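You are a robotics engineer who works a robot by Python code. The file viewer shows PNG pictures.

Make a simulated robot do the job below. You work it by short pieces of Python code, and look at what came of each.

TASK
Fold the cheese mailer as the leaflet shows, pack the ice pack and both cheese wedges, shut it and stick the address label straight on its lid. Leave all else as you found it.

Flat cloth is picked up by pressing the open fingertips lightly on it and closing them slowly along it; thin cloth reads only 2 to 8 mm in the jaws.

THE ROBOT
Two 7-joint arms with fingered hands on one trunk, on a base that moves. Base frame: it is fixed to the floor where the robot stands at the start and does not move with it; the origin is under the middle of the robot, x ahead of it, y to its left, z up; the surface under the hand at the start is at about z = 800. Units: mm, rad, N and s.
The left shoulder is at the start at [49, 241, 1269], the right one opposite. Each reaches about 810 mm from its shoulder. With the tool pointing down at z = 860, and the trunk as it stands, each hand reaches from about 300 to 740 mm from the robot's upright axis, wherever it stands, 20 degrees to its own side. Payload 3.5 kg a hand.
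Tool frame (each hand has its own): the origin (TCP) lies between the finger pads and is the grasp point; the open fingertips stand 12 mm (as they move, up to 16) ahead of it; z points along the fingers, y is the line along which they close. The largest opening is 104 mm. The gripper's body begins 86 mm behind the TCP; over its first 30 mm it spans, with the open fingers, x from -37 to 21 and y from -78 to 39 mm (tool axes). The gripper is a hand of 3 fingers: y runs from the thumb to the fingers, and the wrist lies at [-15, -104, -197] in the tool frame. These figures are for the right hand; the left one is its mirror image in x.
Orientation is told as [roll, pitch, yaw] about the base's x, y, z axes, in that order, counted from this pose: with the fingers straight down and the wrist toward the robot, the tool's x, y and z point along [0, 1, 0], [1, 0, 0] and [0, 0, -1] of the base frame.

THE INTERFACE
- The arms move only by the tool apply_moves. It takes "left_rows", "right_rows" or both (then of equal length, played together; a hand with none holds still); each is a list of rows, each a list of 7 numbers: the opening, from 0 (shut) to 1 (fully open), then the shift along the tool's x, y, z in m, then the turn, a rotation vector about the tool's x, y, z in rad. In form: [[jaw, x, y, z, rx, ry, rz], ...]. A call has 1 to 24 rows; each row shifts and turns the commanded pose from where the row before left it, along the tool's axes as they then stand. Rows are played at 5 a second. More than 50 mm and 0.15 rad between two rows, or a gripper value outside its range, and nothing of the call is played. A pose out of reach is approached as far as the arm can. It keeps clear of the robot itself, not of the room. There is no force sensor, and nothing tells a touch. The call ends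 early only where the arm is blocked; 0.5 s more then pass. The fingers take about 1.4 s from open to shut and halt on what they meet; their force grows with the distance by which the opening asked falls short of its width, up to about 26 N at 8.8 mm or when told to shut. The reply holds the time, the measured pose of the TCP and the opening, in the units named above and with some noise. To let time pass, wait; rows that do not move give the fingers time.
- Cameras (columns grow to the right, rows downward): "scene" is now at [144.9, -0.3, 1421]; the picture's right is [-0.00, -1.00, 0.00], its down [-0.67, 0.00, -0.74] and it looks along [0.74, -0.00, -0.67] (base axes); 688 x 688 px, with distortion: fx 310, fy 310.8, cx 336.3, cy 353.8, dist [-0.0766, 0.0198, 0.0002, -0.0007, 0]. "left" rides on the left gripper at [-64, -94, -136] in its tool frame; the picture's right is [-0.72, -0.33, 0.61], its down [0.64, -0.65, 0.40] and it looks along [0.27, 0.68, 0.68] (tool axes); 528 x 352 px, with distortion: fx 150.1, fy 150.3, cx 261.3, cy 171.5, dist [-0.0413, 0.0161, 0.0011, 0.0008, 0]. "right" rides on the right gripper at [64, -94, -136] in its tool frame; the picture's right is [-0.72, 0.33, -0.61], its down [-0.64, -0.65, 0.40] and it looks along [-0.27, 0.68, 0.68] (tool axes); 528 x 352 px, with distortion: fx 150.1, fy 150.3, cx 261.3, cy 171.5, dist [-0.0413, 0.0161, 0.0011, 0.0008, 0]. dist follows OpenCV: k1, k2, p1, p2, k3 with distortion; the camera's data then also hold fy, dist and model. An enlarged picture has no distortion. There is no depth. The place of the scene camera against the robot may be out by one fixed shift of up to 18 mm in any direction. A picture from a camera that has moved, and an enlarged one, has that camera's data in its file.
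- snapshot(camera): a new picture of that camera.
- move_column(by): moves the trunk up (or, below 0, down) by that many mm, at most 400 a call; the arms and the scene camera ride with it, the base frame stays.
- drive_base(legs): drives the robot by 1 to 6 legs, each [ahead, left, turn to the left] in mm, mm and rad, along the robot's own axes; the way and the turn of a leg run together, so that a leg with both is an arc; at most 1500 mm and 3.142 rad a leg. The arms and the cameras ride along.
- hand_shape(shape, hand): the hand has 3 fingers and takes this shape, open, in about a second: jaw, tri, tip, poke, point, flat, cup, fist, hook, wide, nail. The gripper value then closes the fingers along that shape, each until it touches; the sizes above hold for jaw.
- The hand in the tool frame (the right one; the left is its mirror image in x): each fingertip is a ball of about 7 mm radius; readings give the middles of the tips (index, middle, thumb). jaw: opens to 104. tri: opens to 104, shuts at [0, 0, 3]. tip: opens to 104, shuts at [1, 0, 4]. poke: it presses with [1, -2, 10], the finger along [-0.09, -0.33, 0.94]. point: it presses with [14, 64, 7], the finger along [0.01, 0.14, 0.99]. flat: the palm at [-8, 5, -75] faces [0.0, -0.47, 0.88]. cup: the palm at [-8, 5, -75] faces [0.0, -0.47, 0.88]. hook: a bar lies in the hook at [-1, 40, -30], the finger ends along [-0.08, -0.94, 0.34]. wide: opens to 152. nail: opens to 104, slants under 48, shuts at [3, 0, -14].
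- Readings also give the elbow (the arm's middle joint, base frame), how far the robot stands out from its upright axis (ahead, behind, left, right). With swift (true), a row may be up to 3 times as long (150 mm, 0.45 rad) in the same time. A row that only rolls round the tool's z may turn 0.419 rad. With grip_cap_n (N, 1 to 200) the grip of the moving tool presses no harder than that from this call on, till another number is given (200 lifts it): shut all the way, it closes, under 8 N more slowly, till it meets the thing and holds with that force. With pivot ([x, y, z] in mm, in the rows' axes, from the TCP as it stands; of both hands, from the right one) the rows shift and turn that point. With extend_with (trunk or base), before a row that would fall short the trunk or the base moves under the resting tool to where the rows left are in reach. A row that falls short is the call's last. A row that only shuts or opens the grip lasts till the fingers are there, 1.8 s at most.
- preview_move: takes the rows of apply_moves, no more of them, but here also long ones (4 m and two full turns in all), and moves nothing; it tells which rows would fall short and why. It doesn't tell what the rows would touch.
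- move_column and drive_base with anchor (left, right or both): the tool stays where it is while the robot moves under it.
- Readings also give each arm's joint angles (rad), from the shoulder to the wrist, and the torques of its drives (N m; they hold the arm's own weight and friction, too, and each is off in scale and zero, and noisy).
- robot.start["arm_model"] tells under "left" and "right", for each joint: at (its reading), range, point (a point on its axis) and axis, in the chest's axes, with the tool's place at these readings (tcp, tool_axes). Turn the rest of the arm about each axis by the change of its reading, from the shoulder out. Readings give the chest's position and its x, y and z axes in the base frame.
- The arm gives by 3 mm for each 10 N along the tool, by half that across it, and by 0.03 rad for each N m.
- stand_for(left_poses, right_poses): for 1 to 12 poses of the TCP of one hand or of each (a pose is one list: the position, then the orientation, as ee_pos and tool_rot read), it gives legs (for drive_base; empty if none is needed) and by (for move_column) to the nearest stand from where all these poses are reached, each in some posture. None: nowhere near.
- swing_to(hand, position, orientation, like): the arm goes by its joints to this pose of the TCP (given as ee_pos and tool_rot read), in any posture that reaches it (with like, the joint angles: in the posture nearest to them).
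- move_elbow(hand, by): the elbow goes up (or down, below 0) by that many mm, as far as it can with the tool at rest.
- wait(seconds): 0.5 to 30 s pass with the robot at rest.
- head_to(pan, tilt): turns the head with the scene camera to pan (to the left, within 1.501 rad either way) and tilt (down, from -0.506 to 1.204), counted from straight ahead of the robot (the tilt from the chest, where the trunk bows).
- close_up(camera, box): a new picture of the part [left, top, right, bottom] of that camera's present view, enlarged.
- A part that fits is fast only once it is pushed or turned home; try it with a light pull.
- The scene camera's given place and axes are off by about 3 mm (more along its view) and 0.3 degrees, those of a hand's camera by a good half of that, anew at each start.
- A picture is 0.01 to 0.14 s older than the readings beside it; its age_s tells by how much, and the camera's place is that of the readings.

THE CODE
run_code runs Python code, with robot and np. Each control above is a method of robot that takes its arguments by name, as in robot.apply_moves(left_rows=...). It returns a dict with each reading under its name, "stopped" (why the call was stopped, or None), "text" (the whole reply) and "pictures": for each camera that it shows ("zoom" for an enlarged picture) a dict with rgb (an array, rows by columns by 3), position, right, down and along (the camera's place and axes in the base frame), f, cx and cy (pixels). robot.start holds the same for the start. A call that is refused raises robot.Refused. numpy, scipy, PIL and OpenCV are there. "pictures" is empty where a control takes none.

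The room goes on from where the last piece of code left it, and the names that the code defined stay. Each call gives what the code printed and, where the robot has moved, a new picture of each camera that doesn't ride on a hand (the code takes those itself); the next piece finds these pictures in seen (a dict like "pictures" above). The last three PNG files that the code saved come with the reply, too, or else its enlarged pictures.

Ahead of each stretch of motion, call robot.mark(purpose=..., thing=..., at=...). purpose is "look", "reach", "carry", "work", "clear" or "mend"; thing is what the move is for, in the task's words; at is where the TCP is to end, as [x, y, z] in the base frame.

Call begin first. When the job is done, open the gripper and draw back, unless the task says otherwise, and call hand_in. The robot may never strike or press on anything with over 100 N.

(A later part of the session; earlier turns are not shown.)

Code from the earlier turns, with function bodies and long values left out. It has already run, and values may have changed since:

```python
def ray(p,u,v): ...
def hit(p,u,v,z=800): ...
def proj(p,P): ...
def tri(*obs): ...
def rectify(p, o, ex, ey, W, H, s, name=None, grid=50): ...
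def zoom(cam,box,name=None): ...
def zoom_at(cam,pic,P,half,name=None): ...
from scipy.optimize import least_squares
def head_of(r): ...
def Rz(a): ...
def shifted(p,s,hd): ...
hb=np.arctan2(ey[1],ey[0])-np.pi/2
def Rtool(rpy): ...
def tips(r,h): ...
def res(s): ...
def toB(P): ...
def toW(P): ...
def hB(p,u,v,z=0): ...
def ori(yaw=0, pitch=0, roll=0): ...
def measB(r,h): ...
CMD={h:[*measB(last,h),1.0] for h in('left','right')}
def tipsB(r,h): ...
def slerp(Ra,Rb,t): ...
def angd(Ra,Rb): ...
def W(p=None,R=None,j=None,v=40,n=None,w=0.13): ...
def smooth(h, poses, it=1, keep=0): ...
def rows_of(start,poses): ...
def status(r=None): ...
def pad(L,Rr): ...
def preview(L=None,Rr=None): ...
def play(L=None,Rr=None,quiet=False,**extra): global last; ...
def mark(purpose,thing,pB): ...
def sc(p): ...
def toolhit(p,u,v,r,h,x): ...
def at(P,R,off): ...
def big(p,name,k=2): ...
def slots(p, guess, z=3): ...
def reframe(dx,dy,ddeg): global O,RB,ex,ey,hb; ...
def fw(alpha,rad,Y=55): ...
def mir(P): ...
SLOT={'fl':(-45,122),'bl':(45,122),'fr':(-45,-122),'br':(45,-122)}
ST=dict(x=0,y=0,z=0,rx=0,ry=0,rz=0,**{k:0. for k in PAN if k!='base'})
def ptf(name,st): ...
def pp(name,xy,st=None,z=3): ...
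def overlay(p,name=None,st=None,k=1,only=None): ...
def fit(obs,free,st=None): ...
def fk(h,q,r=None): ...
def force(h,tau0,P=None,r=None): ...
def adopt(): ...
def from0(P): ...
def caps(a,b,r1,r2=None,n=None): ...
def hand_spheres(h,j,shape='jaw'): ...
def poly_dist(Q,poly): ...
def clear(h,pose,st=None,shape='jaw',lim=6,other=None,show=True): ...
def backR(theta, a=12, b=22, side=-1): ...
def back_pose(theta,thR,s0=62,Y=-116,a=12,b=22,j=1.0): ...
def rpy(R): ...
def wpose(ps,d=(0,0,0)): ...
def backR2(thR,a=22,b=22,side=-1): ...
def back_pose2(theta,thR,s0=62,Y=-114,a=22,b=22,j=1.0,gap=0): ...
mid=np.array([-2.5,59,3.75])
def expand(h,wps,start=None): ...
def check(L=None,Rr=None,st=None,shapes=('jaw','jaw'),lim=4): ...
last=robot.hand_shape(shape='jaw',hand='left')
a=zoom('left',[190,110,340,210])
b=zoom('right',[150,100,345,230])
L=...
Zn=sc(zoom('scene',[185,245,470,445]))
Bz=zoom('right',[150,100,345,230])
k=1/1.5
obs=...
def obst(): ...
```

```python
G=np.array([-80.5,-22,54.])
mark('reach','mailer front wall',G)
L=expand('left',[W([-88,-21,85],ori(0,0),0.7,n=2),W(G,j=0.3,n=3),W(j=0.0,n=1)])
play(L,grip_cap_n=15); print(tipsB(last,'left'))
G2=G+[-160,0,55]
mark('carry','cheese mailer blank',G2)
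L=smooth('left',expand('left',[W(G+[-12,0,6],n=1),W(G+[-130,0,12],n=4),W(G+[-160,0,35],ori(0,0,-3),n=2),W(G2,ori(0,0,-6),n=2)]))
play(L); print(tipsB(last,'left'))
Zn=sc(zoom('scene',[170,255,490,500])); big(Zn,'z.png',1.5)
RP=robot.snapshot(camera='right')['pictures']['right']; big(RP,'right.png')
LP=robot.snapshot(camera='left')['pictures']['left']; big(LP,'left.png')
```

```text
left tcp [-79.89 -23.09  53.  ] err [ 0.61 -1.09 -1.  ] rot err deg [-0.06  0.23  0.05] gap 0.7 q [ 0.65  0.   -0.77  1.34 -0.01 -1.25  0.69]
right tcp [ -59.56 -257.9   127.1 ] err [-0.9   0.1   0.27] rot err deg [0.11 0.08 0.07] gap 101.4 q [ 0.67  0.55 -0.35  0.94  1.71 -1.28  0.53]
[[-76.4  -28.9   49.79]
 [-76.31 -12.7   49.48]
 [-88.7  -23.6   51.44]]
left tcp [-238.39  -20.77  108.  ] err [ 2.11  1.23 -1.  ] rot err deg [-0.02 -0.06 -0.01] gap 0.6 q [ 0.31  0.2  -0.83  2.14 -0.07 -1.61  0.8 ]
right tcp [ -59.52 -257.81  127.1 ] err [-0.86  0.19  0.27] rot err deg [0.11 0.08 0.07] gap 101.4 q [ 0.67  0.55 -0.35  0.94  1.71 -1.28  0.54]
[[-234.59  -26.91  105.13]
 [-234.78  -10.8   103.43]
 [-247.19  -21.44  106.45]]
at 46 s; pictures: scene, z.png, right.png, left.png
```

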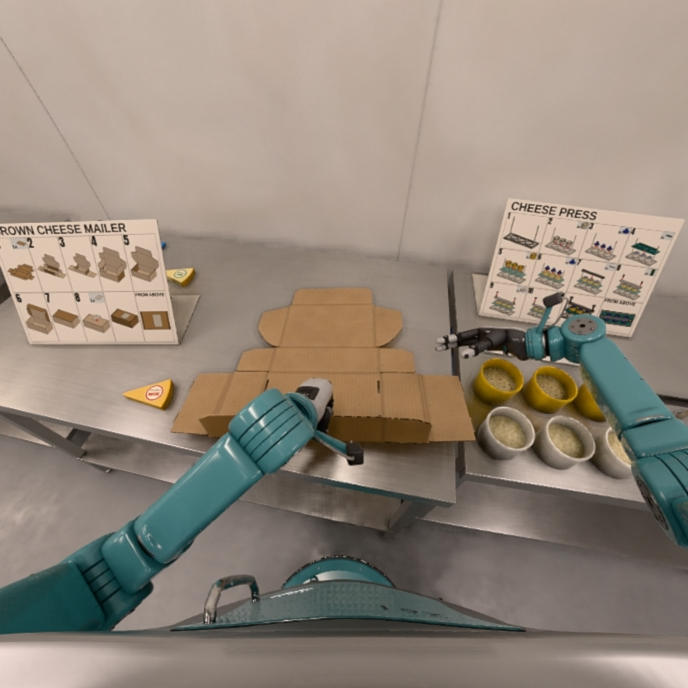

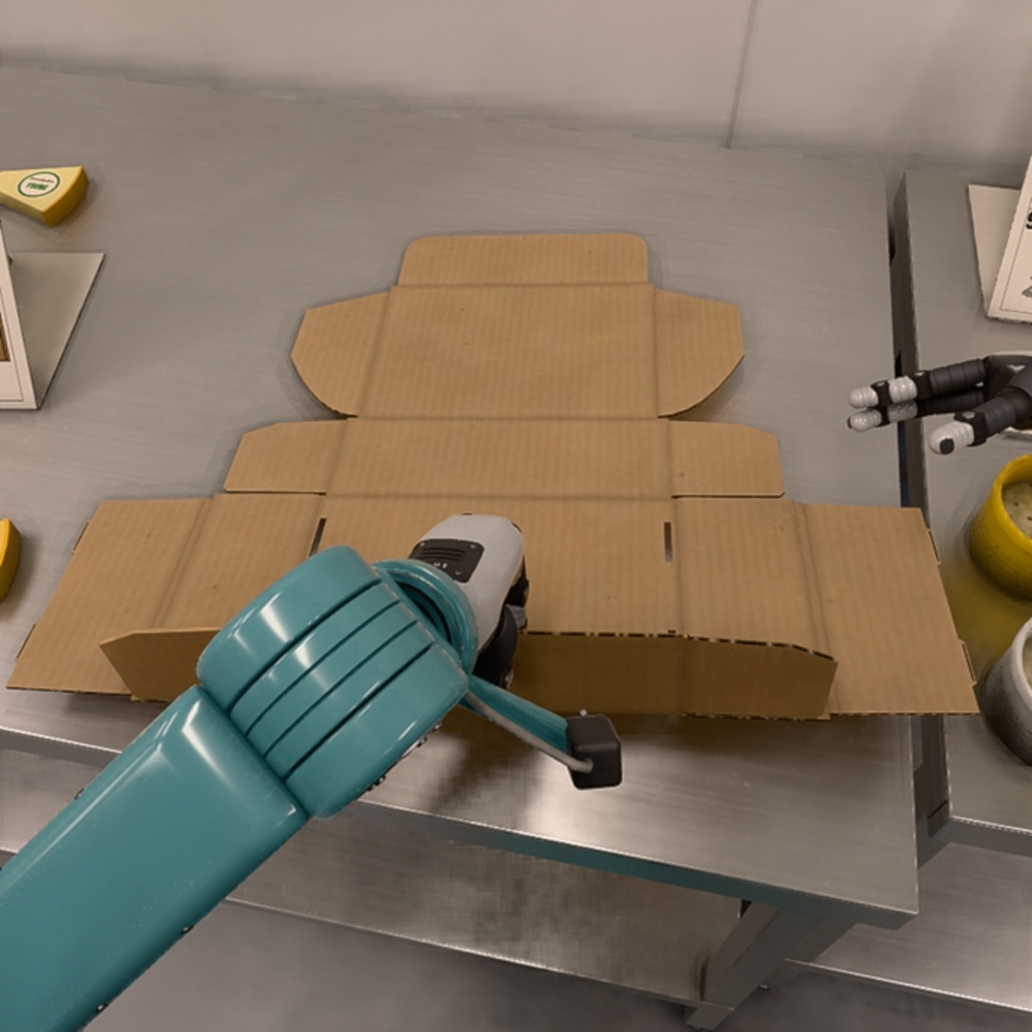

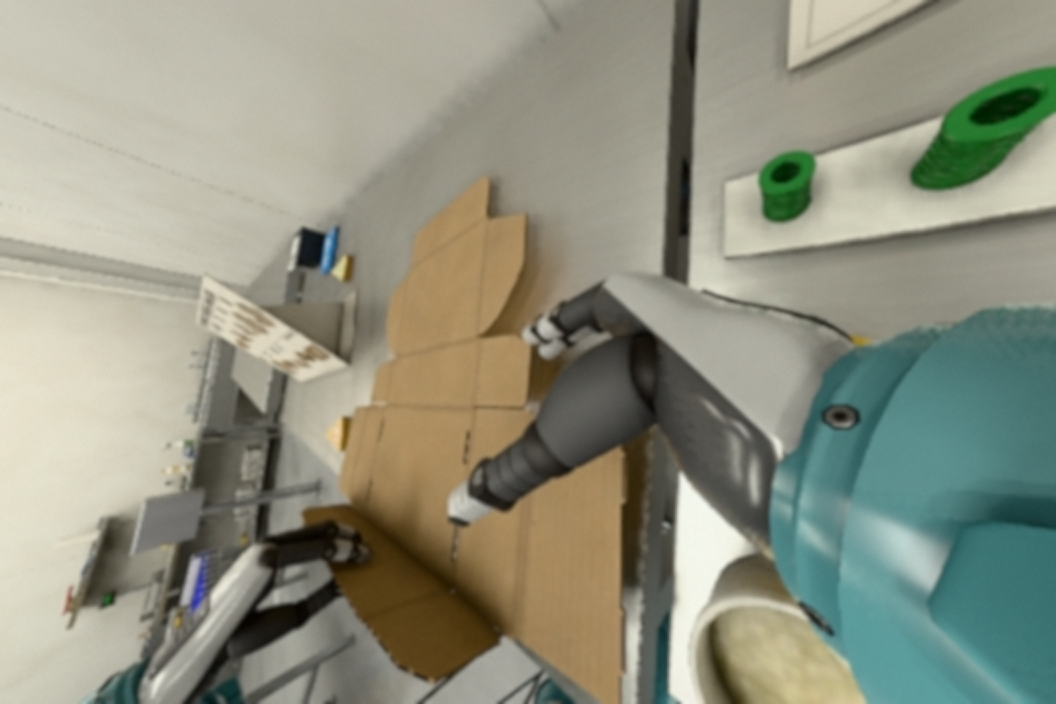

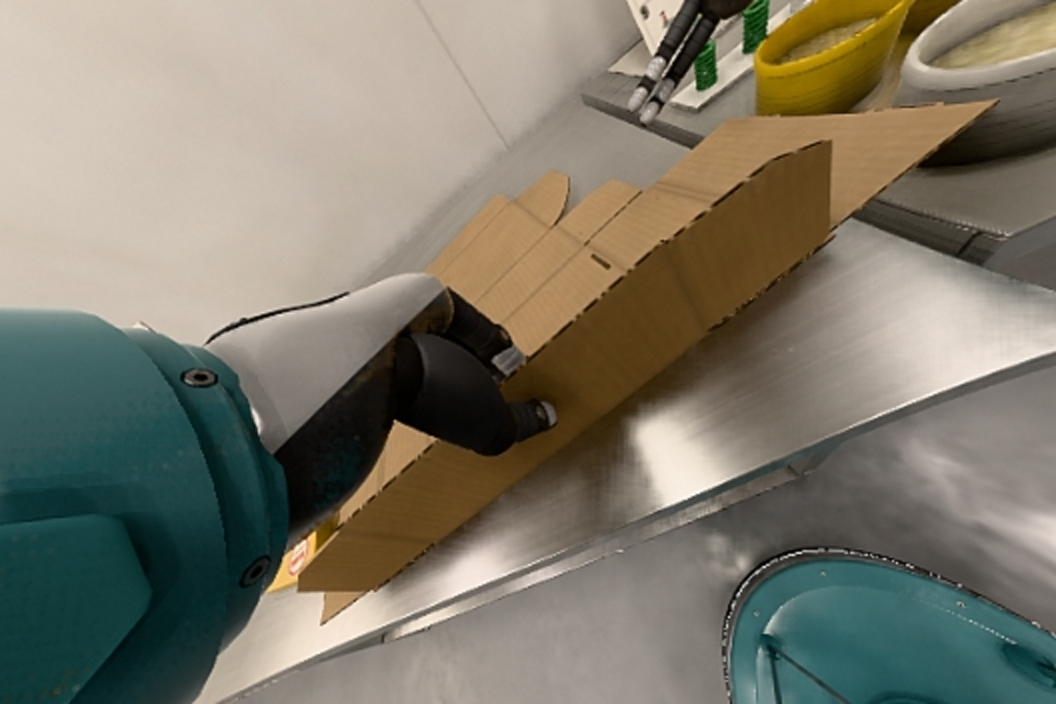

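```python
k=1/1.5
obs=[(Zn,(6*k,686*k),'inL',(-79,296)),(Zn,(102*k,501*k),'inL',(79,296)),(Zn,(978*k,712*k),'inR',(-79,-296)),(Zn,(920*k,508*k),'inR',(79,-296)),(Zn,(394*k,285*k),'lid',(331,117)),(Zn,(654*k,284*k),'lid',(331,-117)),(Zn,(668*k,541*k),'base',SLOT['br']),
(Zn,(673*k,496*k),'base',(86,-127)),(Zn,(326*k,493*k),'base',(86,127)),(Zn,(778*k,436*k),'beR',(150,-205)),(Zn,(740*k,305*k),'wingR',(300,-190)),
(RP,(467/2,443/2),'base',SLOT['br']),(RP,(455/2,545/2),'base',SLOT['fr']),(RP,(526/2,214/2),'wingR',(300,-190)),(RP,(488/2,218/2),'lid',(331,-117)),(RP,(474/2,407/2),'base',(86,-127)),(RP,(529/2,406/2),'beR',(88,-204)),
(LP,(600/2,262/2),'base',SLOT['br']),(LP,(997/2,100/2),'inR',(-79,-296)),(LP,(729/2,118/2),'inR',(79,-296)),(LP,(553/2,170/2),'wingR',(300,-190)),(LP,(322/2,623/2),'inL',(-79,296))]
ST.update(x=-160,z=40)
fit(obs,['x','y','z','rx','ry','rz','back','lid','sideR','sideL'])
fit([(Zn,(692*k,638*k),'front',(-165,-125.5)),(Zn,(836*k,660*k),'feR',(-148,-205)),(Zn,(100*k,643*k),'feL',(-148,205)),(LP,(831/2,141/2),'feR',(-148,-205))],['front'])
overlay(Zn,'z.png',k=1.5); overlay(RP,'right.png',k=2); overlay(LP,'left.png',k=2)
print(pp('back',(147,-114),z=0),pp('beR',(147,-205),z=0),pp('sideR',(86,-210)),pp('inR',(79,-296)),pp('base',(-85,0)))
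```

```text
{'x': -160.6, 'y': 0.9, 'z': 42.2, 'rx': -3.4, 'ry': 7.5, 'rz': 2.1, 'back': -0.0, 'lid': 4.0, 'sideR': 0.1, 'sideL': -2.1} res [1.15 1.26 1.13 0.46 0.97 1.18 0.49 0.84 0.86 2.26 2.05 4.17 2.32 2.   2.49 1.4  2.76 1.27 0.61 1.59 0.89 2.11]
{'front': 87.5} res [0.8  1.52 0.49 0.77]
[  -9.95 -107.52   29.76] [  -5.95 -198.28   35.07] [ -65.77 -205.26   46.44] [ -68.9  -291.27   52.53] [-244.46   -2.01   56.23]
at 46 s; pictures: z.png, right.png, left.png
```

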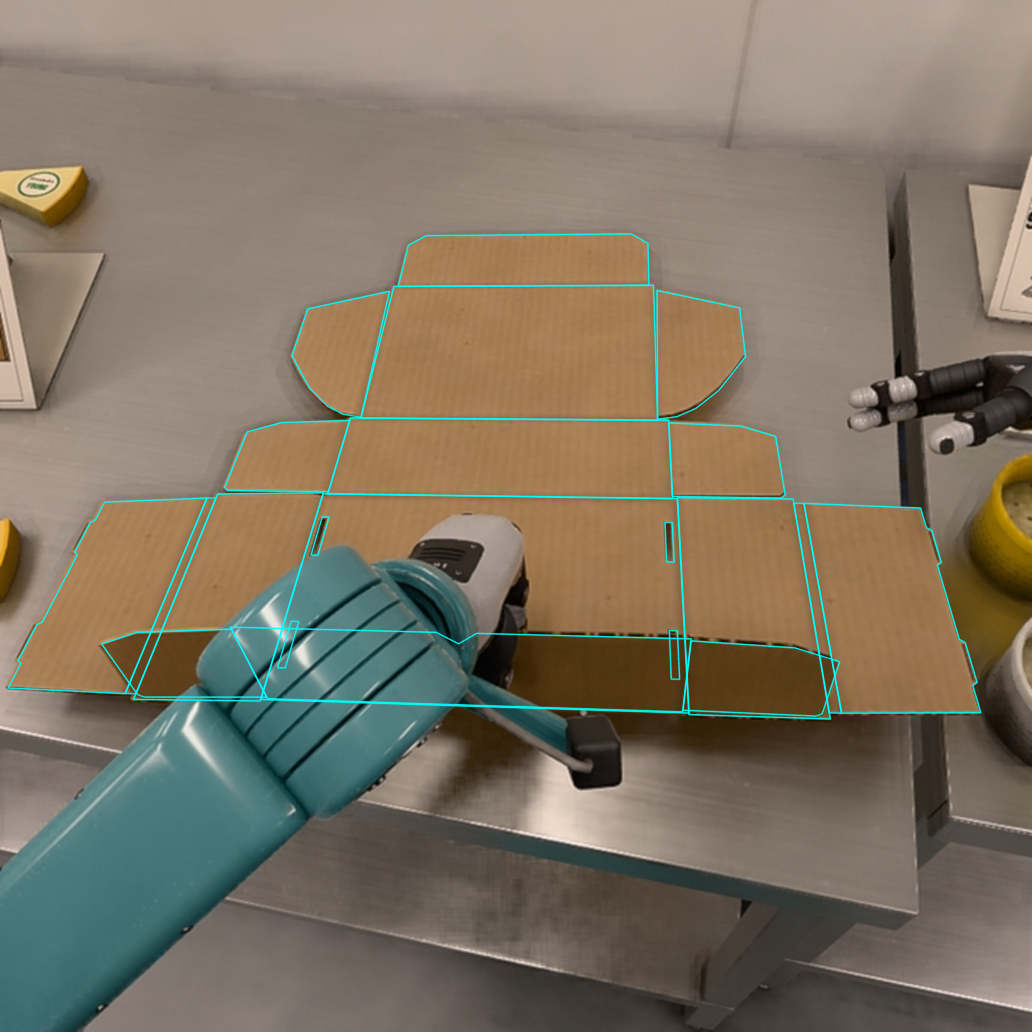

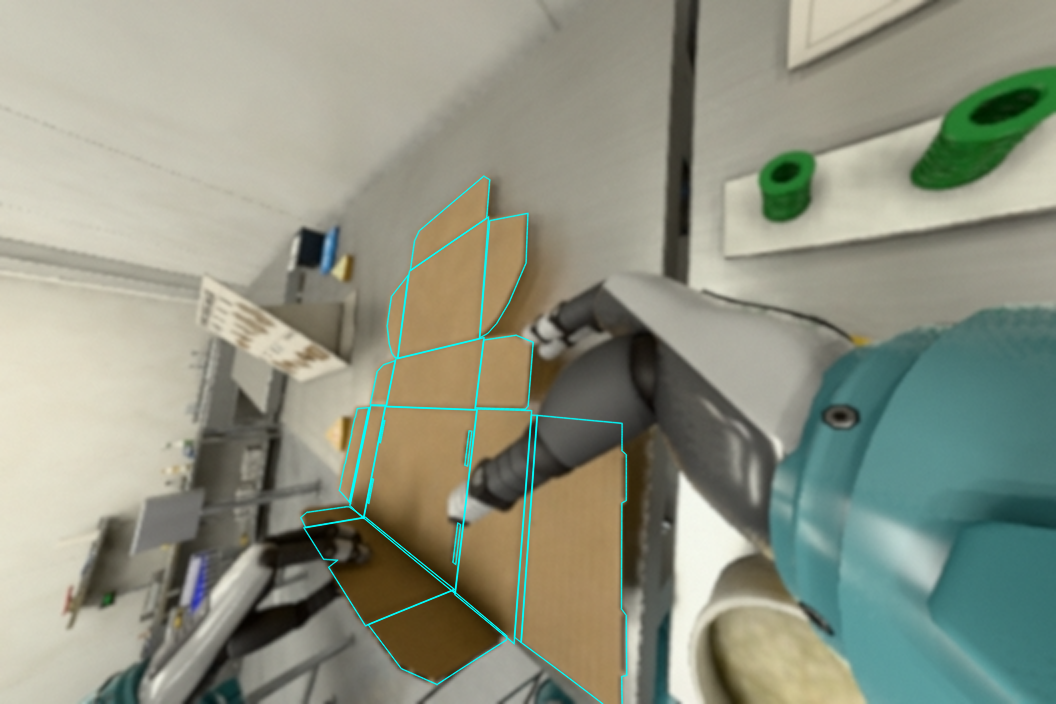

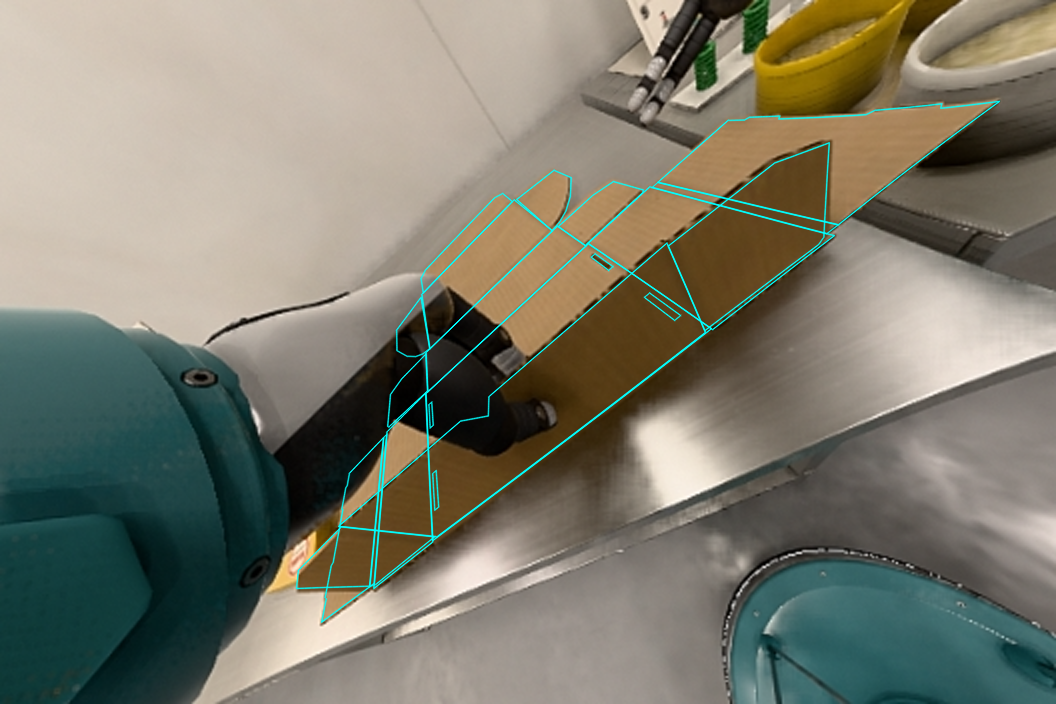

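```python
st2=dict(ST,z=ST['z']+46,ry=ST['ry']+6.3,rx=-4.5,x=ST['x']-6)
print(pp('back',(147,-114),st2,z=0),pp('beR',(147,-205),st2,z=0),pp('tuck',(407,0),st2,z=0),pp('base',(-85,0),st2))
Ri=CMD['right'][1]
def fpos(P,R=None): return np.array(P,float)-(Ri if R is None else R)@mid
G3=G2+[0,0,55]
L=expand('left',[W(G3,ori(0,0,-8),n=4)])
Rr=expand('right',[W(fpos([-16,-240,60]),n=2),W(fpos([-17,-228,24]),n=2)])
Rin=expand('right',[W(fpos([-17,-108,22]),n=5)],start=Rr[-1])
check([L[-1]],[Rr[-1]]+Rin,st2,lim=10)
print(Rin[-1][0]+Ri@[-15,-104,-197],Rr[-1][0]+Ri@[-15,-104,-197],Rr[-1][0]+Ri@[-24,28,-81],Rr[-1][0]+Ri@[-15,-62,-141])
_=preview(None,Rr+Rin)
```

```text
[ -17.68 -107.43   61.92] [ -12.68 -198.03   68.86] [231.84  16.67   7.45] [-248.42   -1.87  111.35]
6 rows {'r:flange-inR': (-15.1, 4), 'r:palm-beR': (-11.8, 5), 'r:palm-inR': (-11.1, 4), 'r:thumb-beR': (-8.4, 5), 'r:thumb-inR': (-7.8, 0), 'r:ttip-inR': (-5.4, 0), 'r:index-beR': (-4.2, 5), 'l:itip-front': (-4.1, 0), 'r:thumb-sideR': (-3.4, 5), 'l:mtip-front': (-2.9, 0), 'l:index-front': (-2.7, 0), 'r:ttip-sideR': (-1.9, 2), 'r:thumb-topR': (-1.9, 3), 'l:middle-front': (-1.1, 0), 'l:ttip-front': (1.3, 0), 'r:ttip-topR': (1.8, 2), 'l:thumb-front': (2.3, 0), 'r:ttip-base': (3.6, 5), 'r:thumb-base': (6.2, 5), 'r:mtip-table': (8.5, 5), 'r:middle-table': (9.4, 5), 'l:hands': (158.8, 5)}
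[ -85.03 -325.14  145.49] [ -85.03 -445.14  147.49] [ -26.31 -318.93   39.86] [ -70.68 -386.18  112.59]
9 rows: every row is in reach
right fingertips at the last pose, as now bent (base frame): [[966.0, -874.0, 830.0], [960.0, -881.0, 815.0], [893.0, -933.0, 899.0]]
at 46 s; pictures: scene
```

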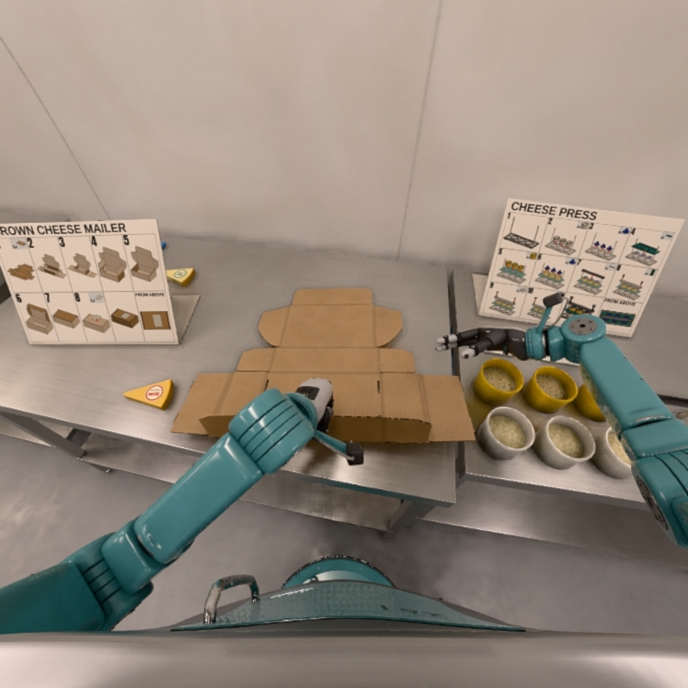

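```python
Zp=sc(zoom('scene',[455,320,615,480],'pots.png'))
a=zoom('left',[330,0,528,132]); big(a,'a.png'); Ap=a
```

```text
at 46 s; pictures: pots.png, a.png
```

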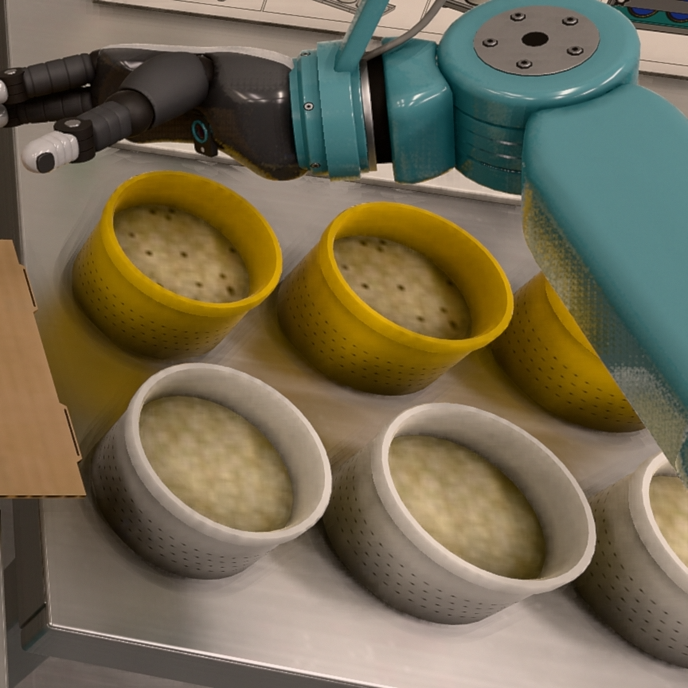

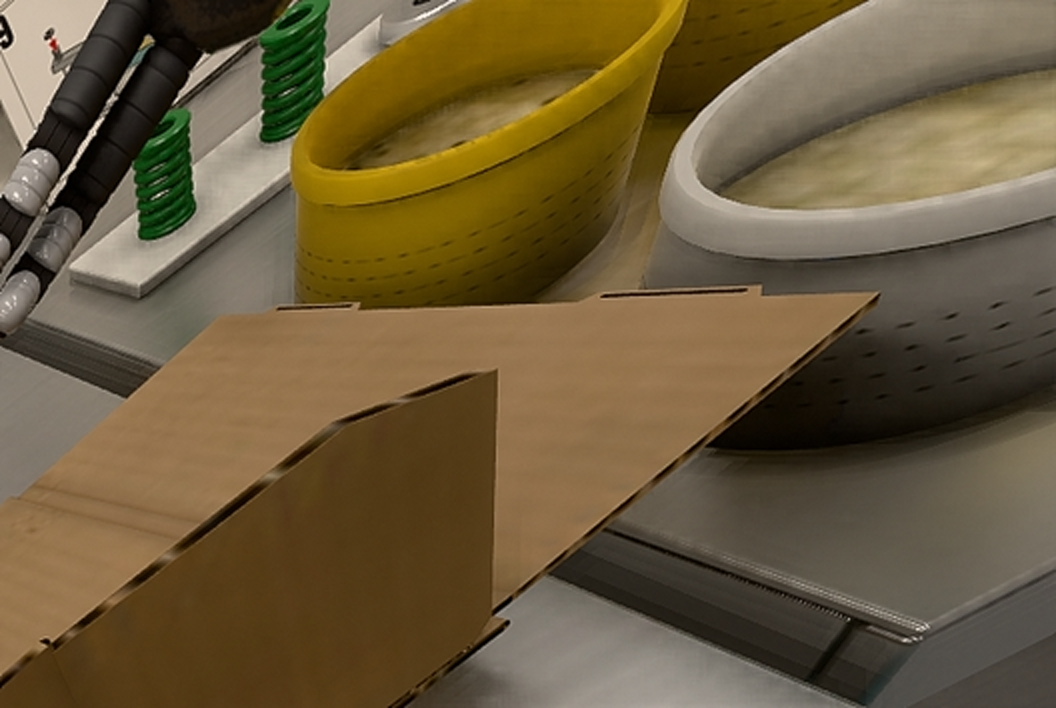

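```python
def fitcirc(obs,x0):
    def res(x): return [np.linalg.norm(hB(p,u,v,x[2])[:2]-x[:2])-x[3] for p,(u,v) in obs]
    f=least_squares(res,x0); print(f.x,np.array(res(f.x))); return f.x
py=fitcirc([(Zp,uv) for uv in((165,171),(105,205),(282,255),(240,195),(205,308))]+[(Ap,(u/2,v/2)) for u,v in((293,150),(350,68),(460,3),(560,108),(350,178))],[-70,-376,30,48])
pw=fitcirc([(Zp,uv) for uv in((196,363),(128,410),(331,480),(280,395),(255,541))]+[(Ap,(u/2,v/2)) for u,v in((668,170),(740,85),(875,3),(850,230),(1000,207))],[-190,-371,30,48])
X,e=tri((Zp,47,627),(Ap,925/2,635/2)); print('next table corner',toB(X),e)
POTS=[toW(py[:3]),toW(pw[:3])]; POTR=(py[3]+pw[3])/2
def potclear(h,ps,shape='jaw'):
    p,R,j=ps; S,N=hand_spheres(h,j,shape); C=S[:,:3]@R.T+p; best=1e9
    P0,P1=toB(POTS[0]),toB(POTS[1])
    for c in (P0,P1,P0+[-10,-113,0],P1+[-10,-113,0]):
        d=np.hypot(np.maximum(np.linalg.norm(C[:,:2]-c[:2],axis=1)-POTR,0),np.maximum(C[:,2]-c[2],0))-S[:,3]; best=min(best,d.min())
    return round(float(best),1)
def reach(h,ps):
    sh=fk(h,last[h+'_joint angles'])[2][1]; w=ps[0]+ps[1]@np.array([-15 if h=='right' else 15,-104,-197]); return round(float(np.linalg.norm(w-sh)))
print(reach('right',CMD['right']))
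for thR in(25,35,45):
  for a in (22,28):
    for b in (14,22):
        R=backR2(thR,a,b); e=[fpos([-14,-116,20],R),R,1.0]; s=[fpos([-14,-222,34],R),R,1.0]
        o=clear('right',e,st2,lim=5,show=False); o2=clear('right',s,st2,lim=5,show=False)
        print(thR,a,b,reach('right',e),reach('right',s),potclear('right',s),{k:v for k,v in o.items() if v<0},{k:v for k,v in o2.items()})
```

```text
[ -66.29 -383.8    64.46   46.54] [-1.37 -0.72  0.02  0.02 -0.98 -0.23  2.28 -0.56  1.12  0.42]
[-189.26 -374.03   61.01   46.44] [-0.24 -0.06  0.2  -0.19 -0.58  0.14 -0.57  0.76 -0.    0.54]
next table corner [-262.86 -296.86    0.58] [0.6, 0.6]
543
25 22 14 544 543 21.5 {'index-beR': -3.9, 'palm-beR': -11.4} {}
25 22 22 568 570 10.8 {'palm-beR': -2.5} {}
25 28 14 536 532 30.3 {'index-beR': -8.9, 'middle-beR': -0.5, 'palm-beR': -11.4} {}
25 28 22 557 557 20.6 {'palm-beR': -6.8} {}
35 22 14 536 535 16.7 {'index-beR': -5.5, 'palm-beR': -11.4} {}
35 22 22 563 566 6.8 {'palm-beR': -4.1} {}
35 28 14 527 523 26.2 {'index-beR': -8.9, 'palm-beR': -11.8} {}
35 28 22 552 553 17.4 {'index-beR': -2.0, 'palm-beR': -7.4} {}
45 22 14 532 532 11.3 {'index-beR': -6.0, 'palm-beR': -11.4, 'palm-inR': -8.3} {}
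45 22 22 561 564 3.0 {'thumb-beR': -2.5, 'palm-beR': -5.4, 'flange-inR': -5.7, 'palm-inR': -5.0} {}
45 28 14 522 519 21.5 {'index-beR': -8.9, 'palm-beR': -11.3} {}
45 28 22 549 550 13.8 {'index-beR': -4.4, 'palm-beR': -8.6} {}
at 46 s; pictures: none, as the robot has not moved
```

```python
def lifted(dz): return dict(ST,z=ST['z']+dz*0.83,ry=ST['ry']+dz*0.115,rx=-4.2,x=ST['x']-dz*0.11)
for dz in (55,70,85):
  for thR,a,b in ((28,25,24),(28,23,20)):
    R=backR2(thR,a,b); e=[fpos([-13-dz*0.1+4,-116,18],R),R,1.0]; s=[fpos([-13,-218,40],R),R,1.0]
    o=clear('right',e,lifted(dz),lim=5,show=False); o2=clear('right',s,lifted(dz),lim=5,show=False)
    print(dz,thR,a,b,reach('right',e),reach('right',s),potclear('right',s),potclear('right',e),o,o2)
```

```text
55 28 25 24 568 566 19.1 60.8 {'palm-beR': -3.5} {}
55 28 23 20 558 556 20.9 66.4 {'index-beR': 3.1, 'palm-beR': -6.7} {}
70 28 25 24 566 566 19.1 60.8 {'thumb-beR': 2.1, 'palm-beR': -0.6} {}
70 28 23 20 557 556 20.9 66.4 {'thumb-beR': 3.1, 'palm-beR': -3.7, 'palm-inR': 3.7} {}
85 28 25 24 565 566 19.1 60.7 {'thumb-beR': -6.2, 'palm-beR': 3.2, 'flange-inR': 0.2} {}
85 28 23 20 556 556 20.9 66.4 {'thumb-beR': -5.3, 'palm-beR': 0.4, 'flange-inR': -1.2, 'palm-inR': 0.3} {}
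at 46 s; pictures: none, as the robot has not moved
```

```python
Ri=backR2(28,24,22)
G3=G2+[0,0,70]
Rr=smooth('right',expand('right',[W(fpos([-14,-228,58]),Ri,n=5),W(fpos([-14,-212,38]),n=1),W(fpos([-15,-170,26]),n=2),W(fpos([-16,-135,19]),n=2),W(fpos([-16,-118,18]),n=2)]))
L=expand('left',[W(G3,ori(0,0,-8),n=5)])
check(L,Rr,[lifted(70*min(1,(i+1)/5)) for i in range(12)],lim=3); print([potclear('right',p) for p in Rr])
t=preview(L,Rr)
if 'every row' in t:
    mark('reach','mailer back wall',Rr[-1][0])
    play(L,Rr); print(tipsB(last,'right'),toB(last['right_elbow']))
    Zn=sc(zoom('scene',[170,255,490,500])); ST.update(lifted(70)); overlay(Zn,'z.png',k=1.5)
    RP=robot.snapshot(camera='right')['pictures']['right']; overlay(RP,'right.png',k=2)
    LP=robot.snapshot(camera='left')['pictures']['left']; overlay(LP,'left.png',k=2)
```

```text
12 rows {'l:itip-front': (-4.9, 4), 'l:mtip-front': (-3.6, 4), 'l:index-front': (-3.6, 4), 'l:middle-front': (-2.0, 4), 'r:palm-beR': (-0.6, 11), 'l:ttip-front': (0.1, 0), 'l:thumb-front': (0.7, 0), 'r:thumb-beR': (2.5, 11), 'l:hands': (181.4, 11)}
[26.9, 24.5, 23.2, 23.2, 23.3, 25.7, 34.1, 46.0, 51.8, 57.9, 61.4, 63.0]
12 rows: every row is in reach
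left fingertips at the last pose, as now bent (base frame): [[733.0, -904.0, 976.0], [725.0, -889.0, 973.0], [719.0, -905.0, 976.0]]
right fingertips at the last pose, as now bent (base frame): [[975.0, -881.0, 823.0], [963.0, -890.0, 814.0], [926.0, -909.0, 925.0]]
left tcp [-239.64  -21.94  177.  ] err [ 0.86  0.06 -2.  ] rot err deg [ 0.15  0.11 -0.01] gap 0.2 q [ 0.49  0.21 -0.85  2.27  0.08 -1.83  0.89]
right tcp [ -39.5  -119.63   71.8 ] err [-0.69  2.11 -0.67] rot err deg [ 0.01 -0.13  0.02] gap 101.4 q [ 0.79  0.26 -0.53  0.73  1.5  -1.12  1.04]
[[  -9.55 -115.1    23.58]
 [ -24.38 -118.01   13.67]
 [ -65.39 -118.    124.51]] [-321.25 -366.05  259.5 ]
at 48 s; pictures: scene, z.png, right.png, left.png
```

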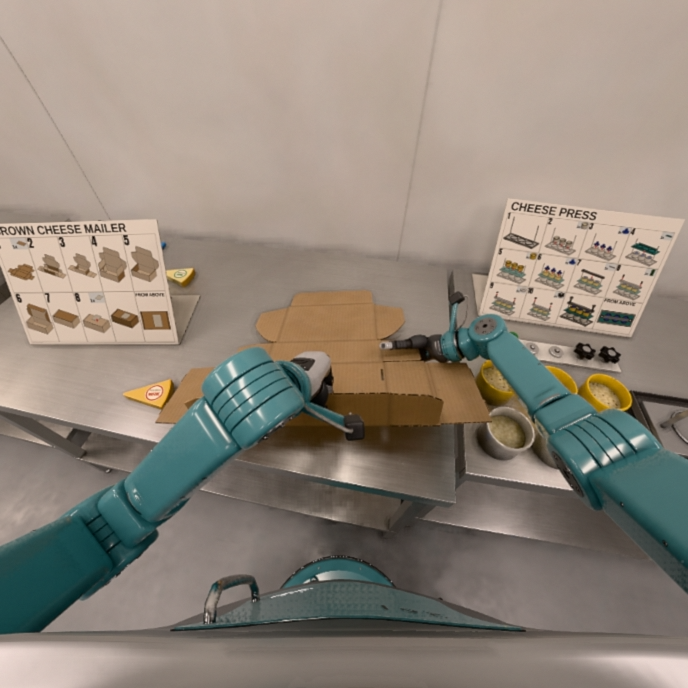

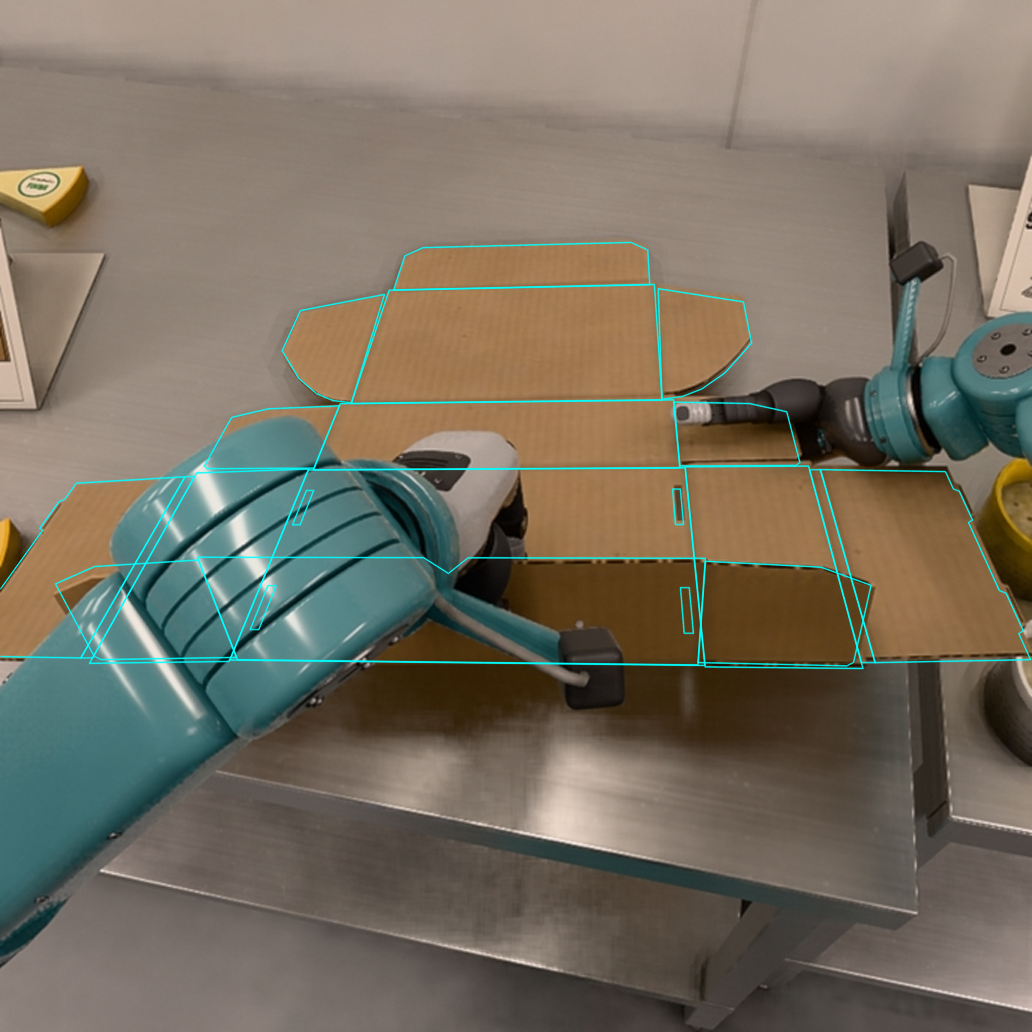

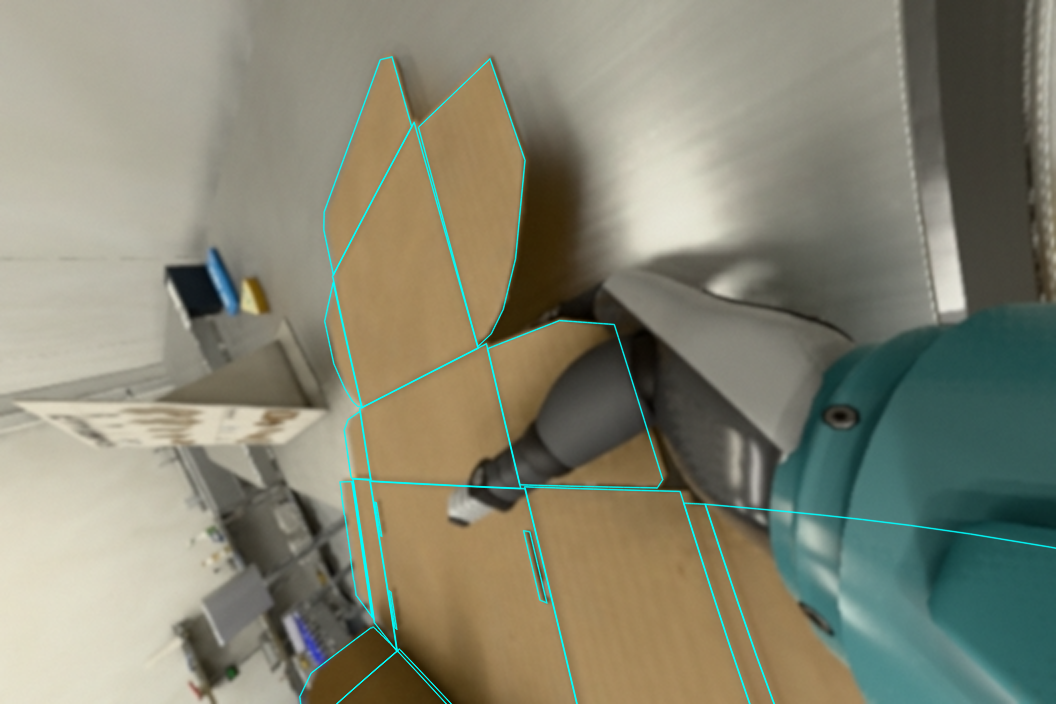

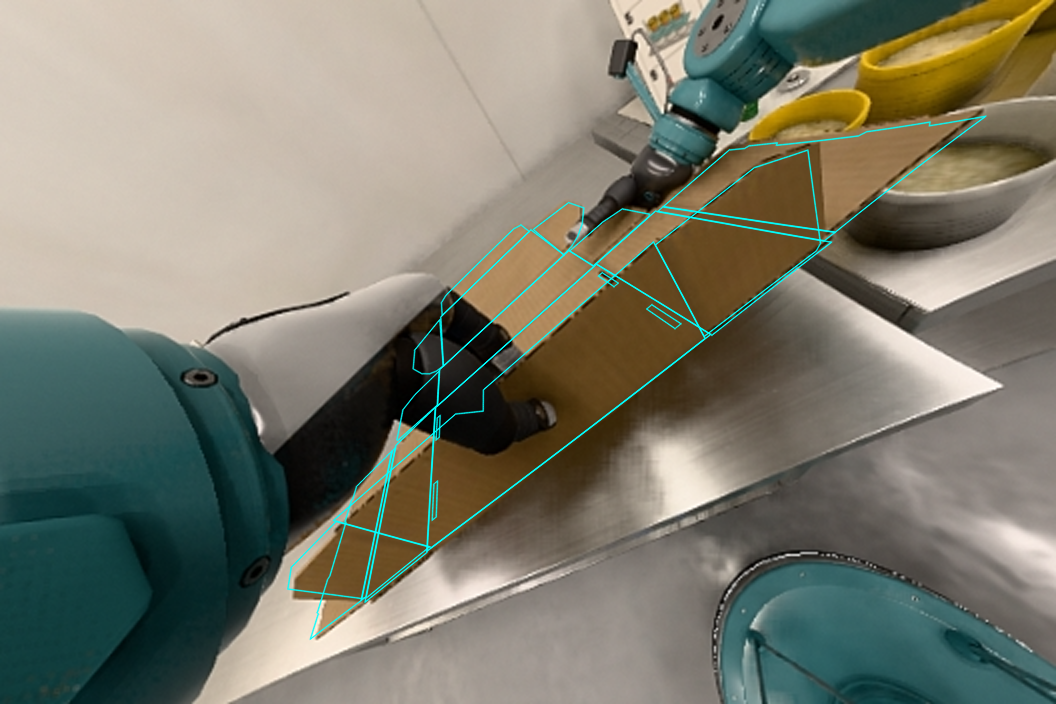

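```python
G4=G+[-172,-3,-1]
mark('carry','cheese mailer blank',G4)
L=expand('left',[W(G+[-162,-2,70],ori(0,0,-6),n=3),W(G+[-167,-3,25],ori(0,5,-3),n=3),W(G4,ori(0,10,0),n=3)])
play(L)
Zn=sc(zoom('scene',[170,225,500,500])); ST.update(x=-163,y=-2,z=20,rx=0,ry=-13,lid=0,sideL=0); overlay(Zn,'z.png',k=1.5)
RP=robot.snapshot(camera='right')['pictures']['right']; overlay(RP,'right.png',k=2)
LP=robot.snapshot(camera='left')['pictures']['left']; _=overlay(LP,'left.png',k=2)
```

```text
left tcp [-252.73  -26.92   52.7 ] err [-0.23 -1.92 -0.3 ] rot err deg [-0.11  0.09  0.08] gap 0.2 q [ 0.28  0.3  -1.1   2.03 -0.38 -1.42  1.04]
right tcp [ -39.55 -119.95   72.  ] err [-0.73  1.8  -0.47] rot err deg [ 0.11 -0.02 -0.07] gap 103.6 q [ 0.79  0.26 -0.53  0.73  1.5  -1.12  1.04]
at 51 s; pictures: scene, z.png, right.png, left.png
```

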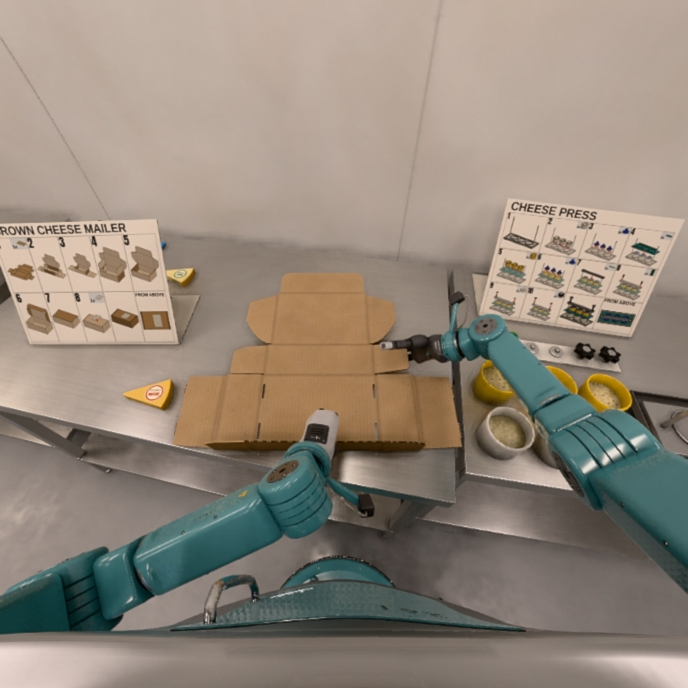

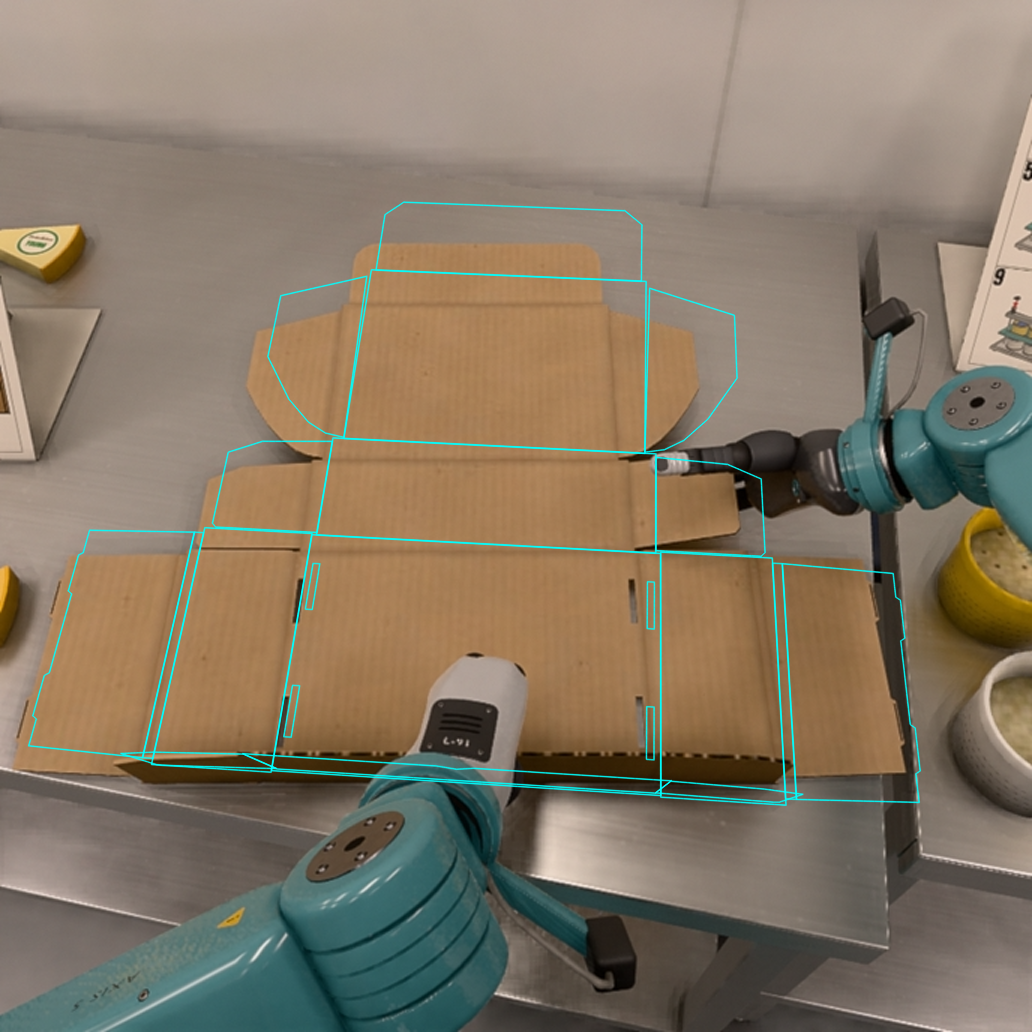

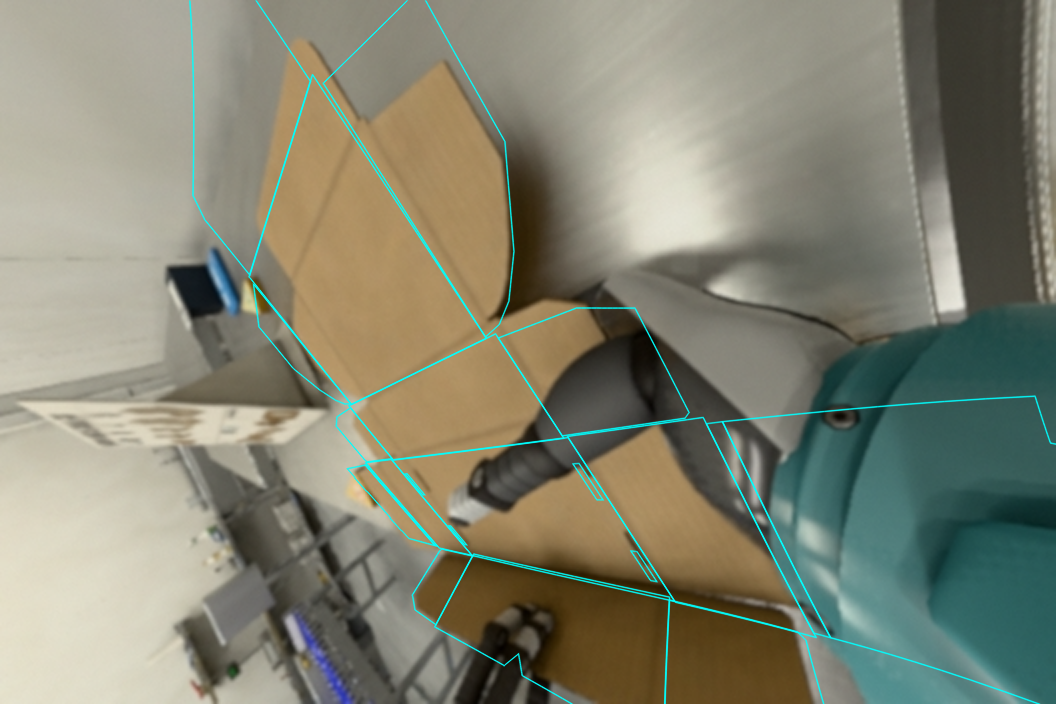

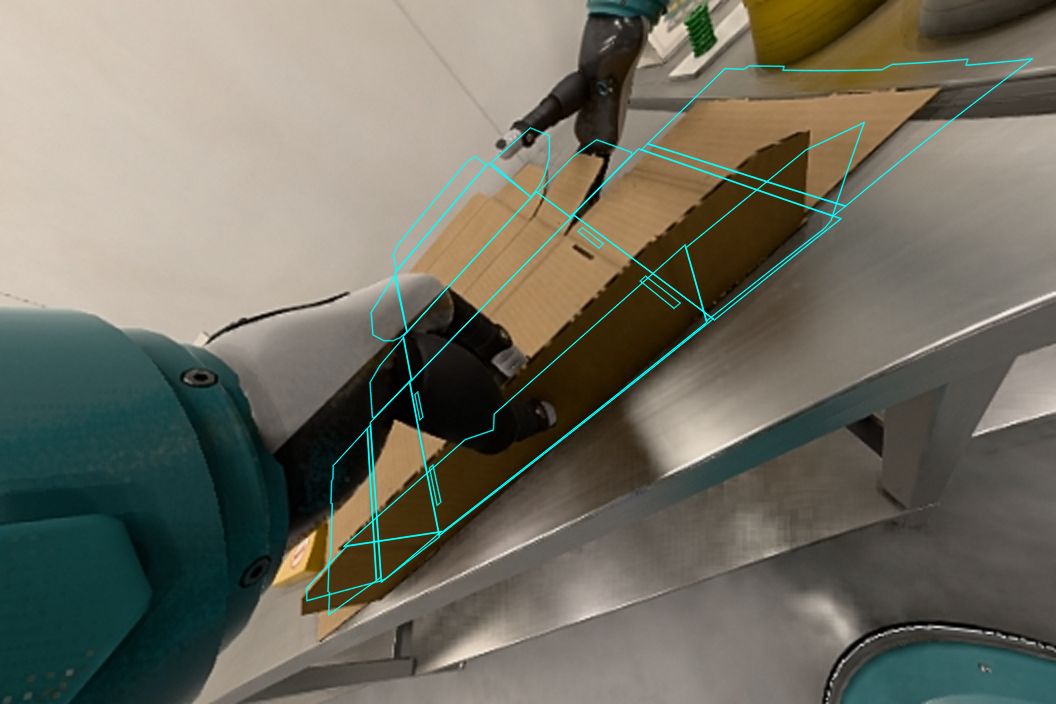

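```python
obs=[(Zn,(15*k,769*k),'inL',(-79,296)),(Zn,(76*k,555*k),'inL',(79,296)),(Zn,(904*k,772*k),'inR',(-79,-296)),(Zn,(866*k,559*k),'inR',(79,-296)),(Zn,(345*k,305*k),'lid',(331,117)),(Zn,(607*k,304*k),'lid',(331,-117)),(Zn,(632.5*k,601*k),'base',SLOT['br']),(Zn,(640*k,722*k),'base',SLOT['fr']),(Zn,(298*k,601*k),'base',SLOT['bl']),
(Zn,(637*k,550*k),'base',(86,-127)),(Zn,(300*k,549*k),'base',(86,127)),(Zn,(733*k,473*k),'beR',(150,-205)),(Zn,(739*k,532*k),'beR',(88,-204)),(Zn,(694*k,331*k),'wingR',(300,-190)),
(RP,(445/2,60/2),'wingR',(300,-190)),(RP,(360/2,118/2),'lid',(331,-117)),(RP,(546/2,298/2),'beR',(161,-180)),
(LP,(583/2,252/2),'base',SLOT['br']),(LP,(939/2,88/2),'inR',(-79,-296)),(LP,(690/2,100/2),'inR',(79,-296)),(LP,(603/2,156/2),'beR',(88,-204)),(LP,(567/2,233/2),'base',(86,-127))]
fit(obs,['x','y','z','rx','ry','rz','back','lid','beR'])
overlay(Zn,'z.png',k=1.5); overlay(RP,'right.png',k=2); overlay(LP,'left.png',k=2)
def local(name,P,st=None):
    R,t=ptf(name,st or ST); return (np.array(P)-t)@R
print(local('back',tipsB(last,'right')[:2])); print(local('front',tipsB(last,'left'))); clear('right',[*measB(last,'right'),1.0])
```

```text
{'x': -161.7, 'y': 7.0, 'z': 11.5, 'rx': -0.6, 'ry': -8.8, 'rz': 5.4, 'back': -8.9, 'lid': 10.3, 'beR': 15.5} res [1.31 1.92 2.12 1.51 1.21 2.26 0.68 0.97 1.34 0.92 1.08 6.22 0.72 2.33 2.9  1.43 3.45 1.66 2.82 6.41 4.09 2.53]
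[[ 142.33 -136.7    -5.2 ]
 [ 126.34 -137.37  -11.93]]
[[-134.8   -32.      5.63]
 [-134.65  -15.85    6.9 ]
 [-135.46  -26.11   -6.17]]
{'index-beR': -8.7, 'itip-beR': -0.1, 'itip-back': 3.9, 'middle-table': 5.9}
at 51 s; pictures: z.png, right.png, left.png
```

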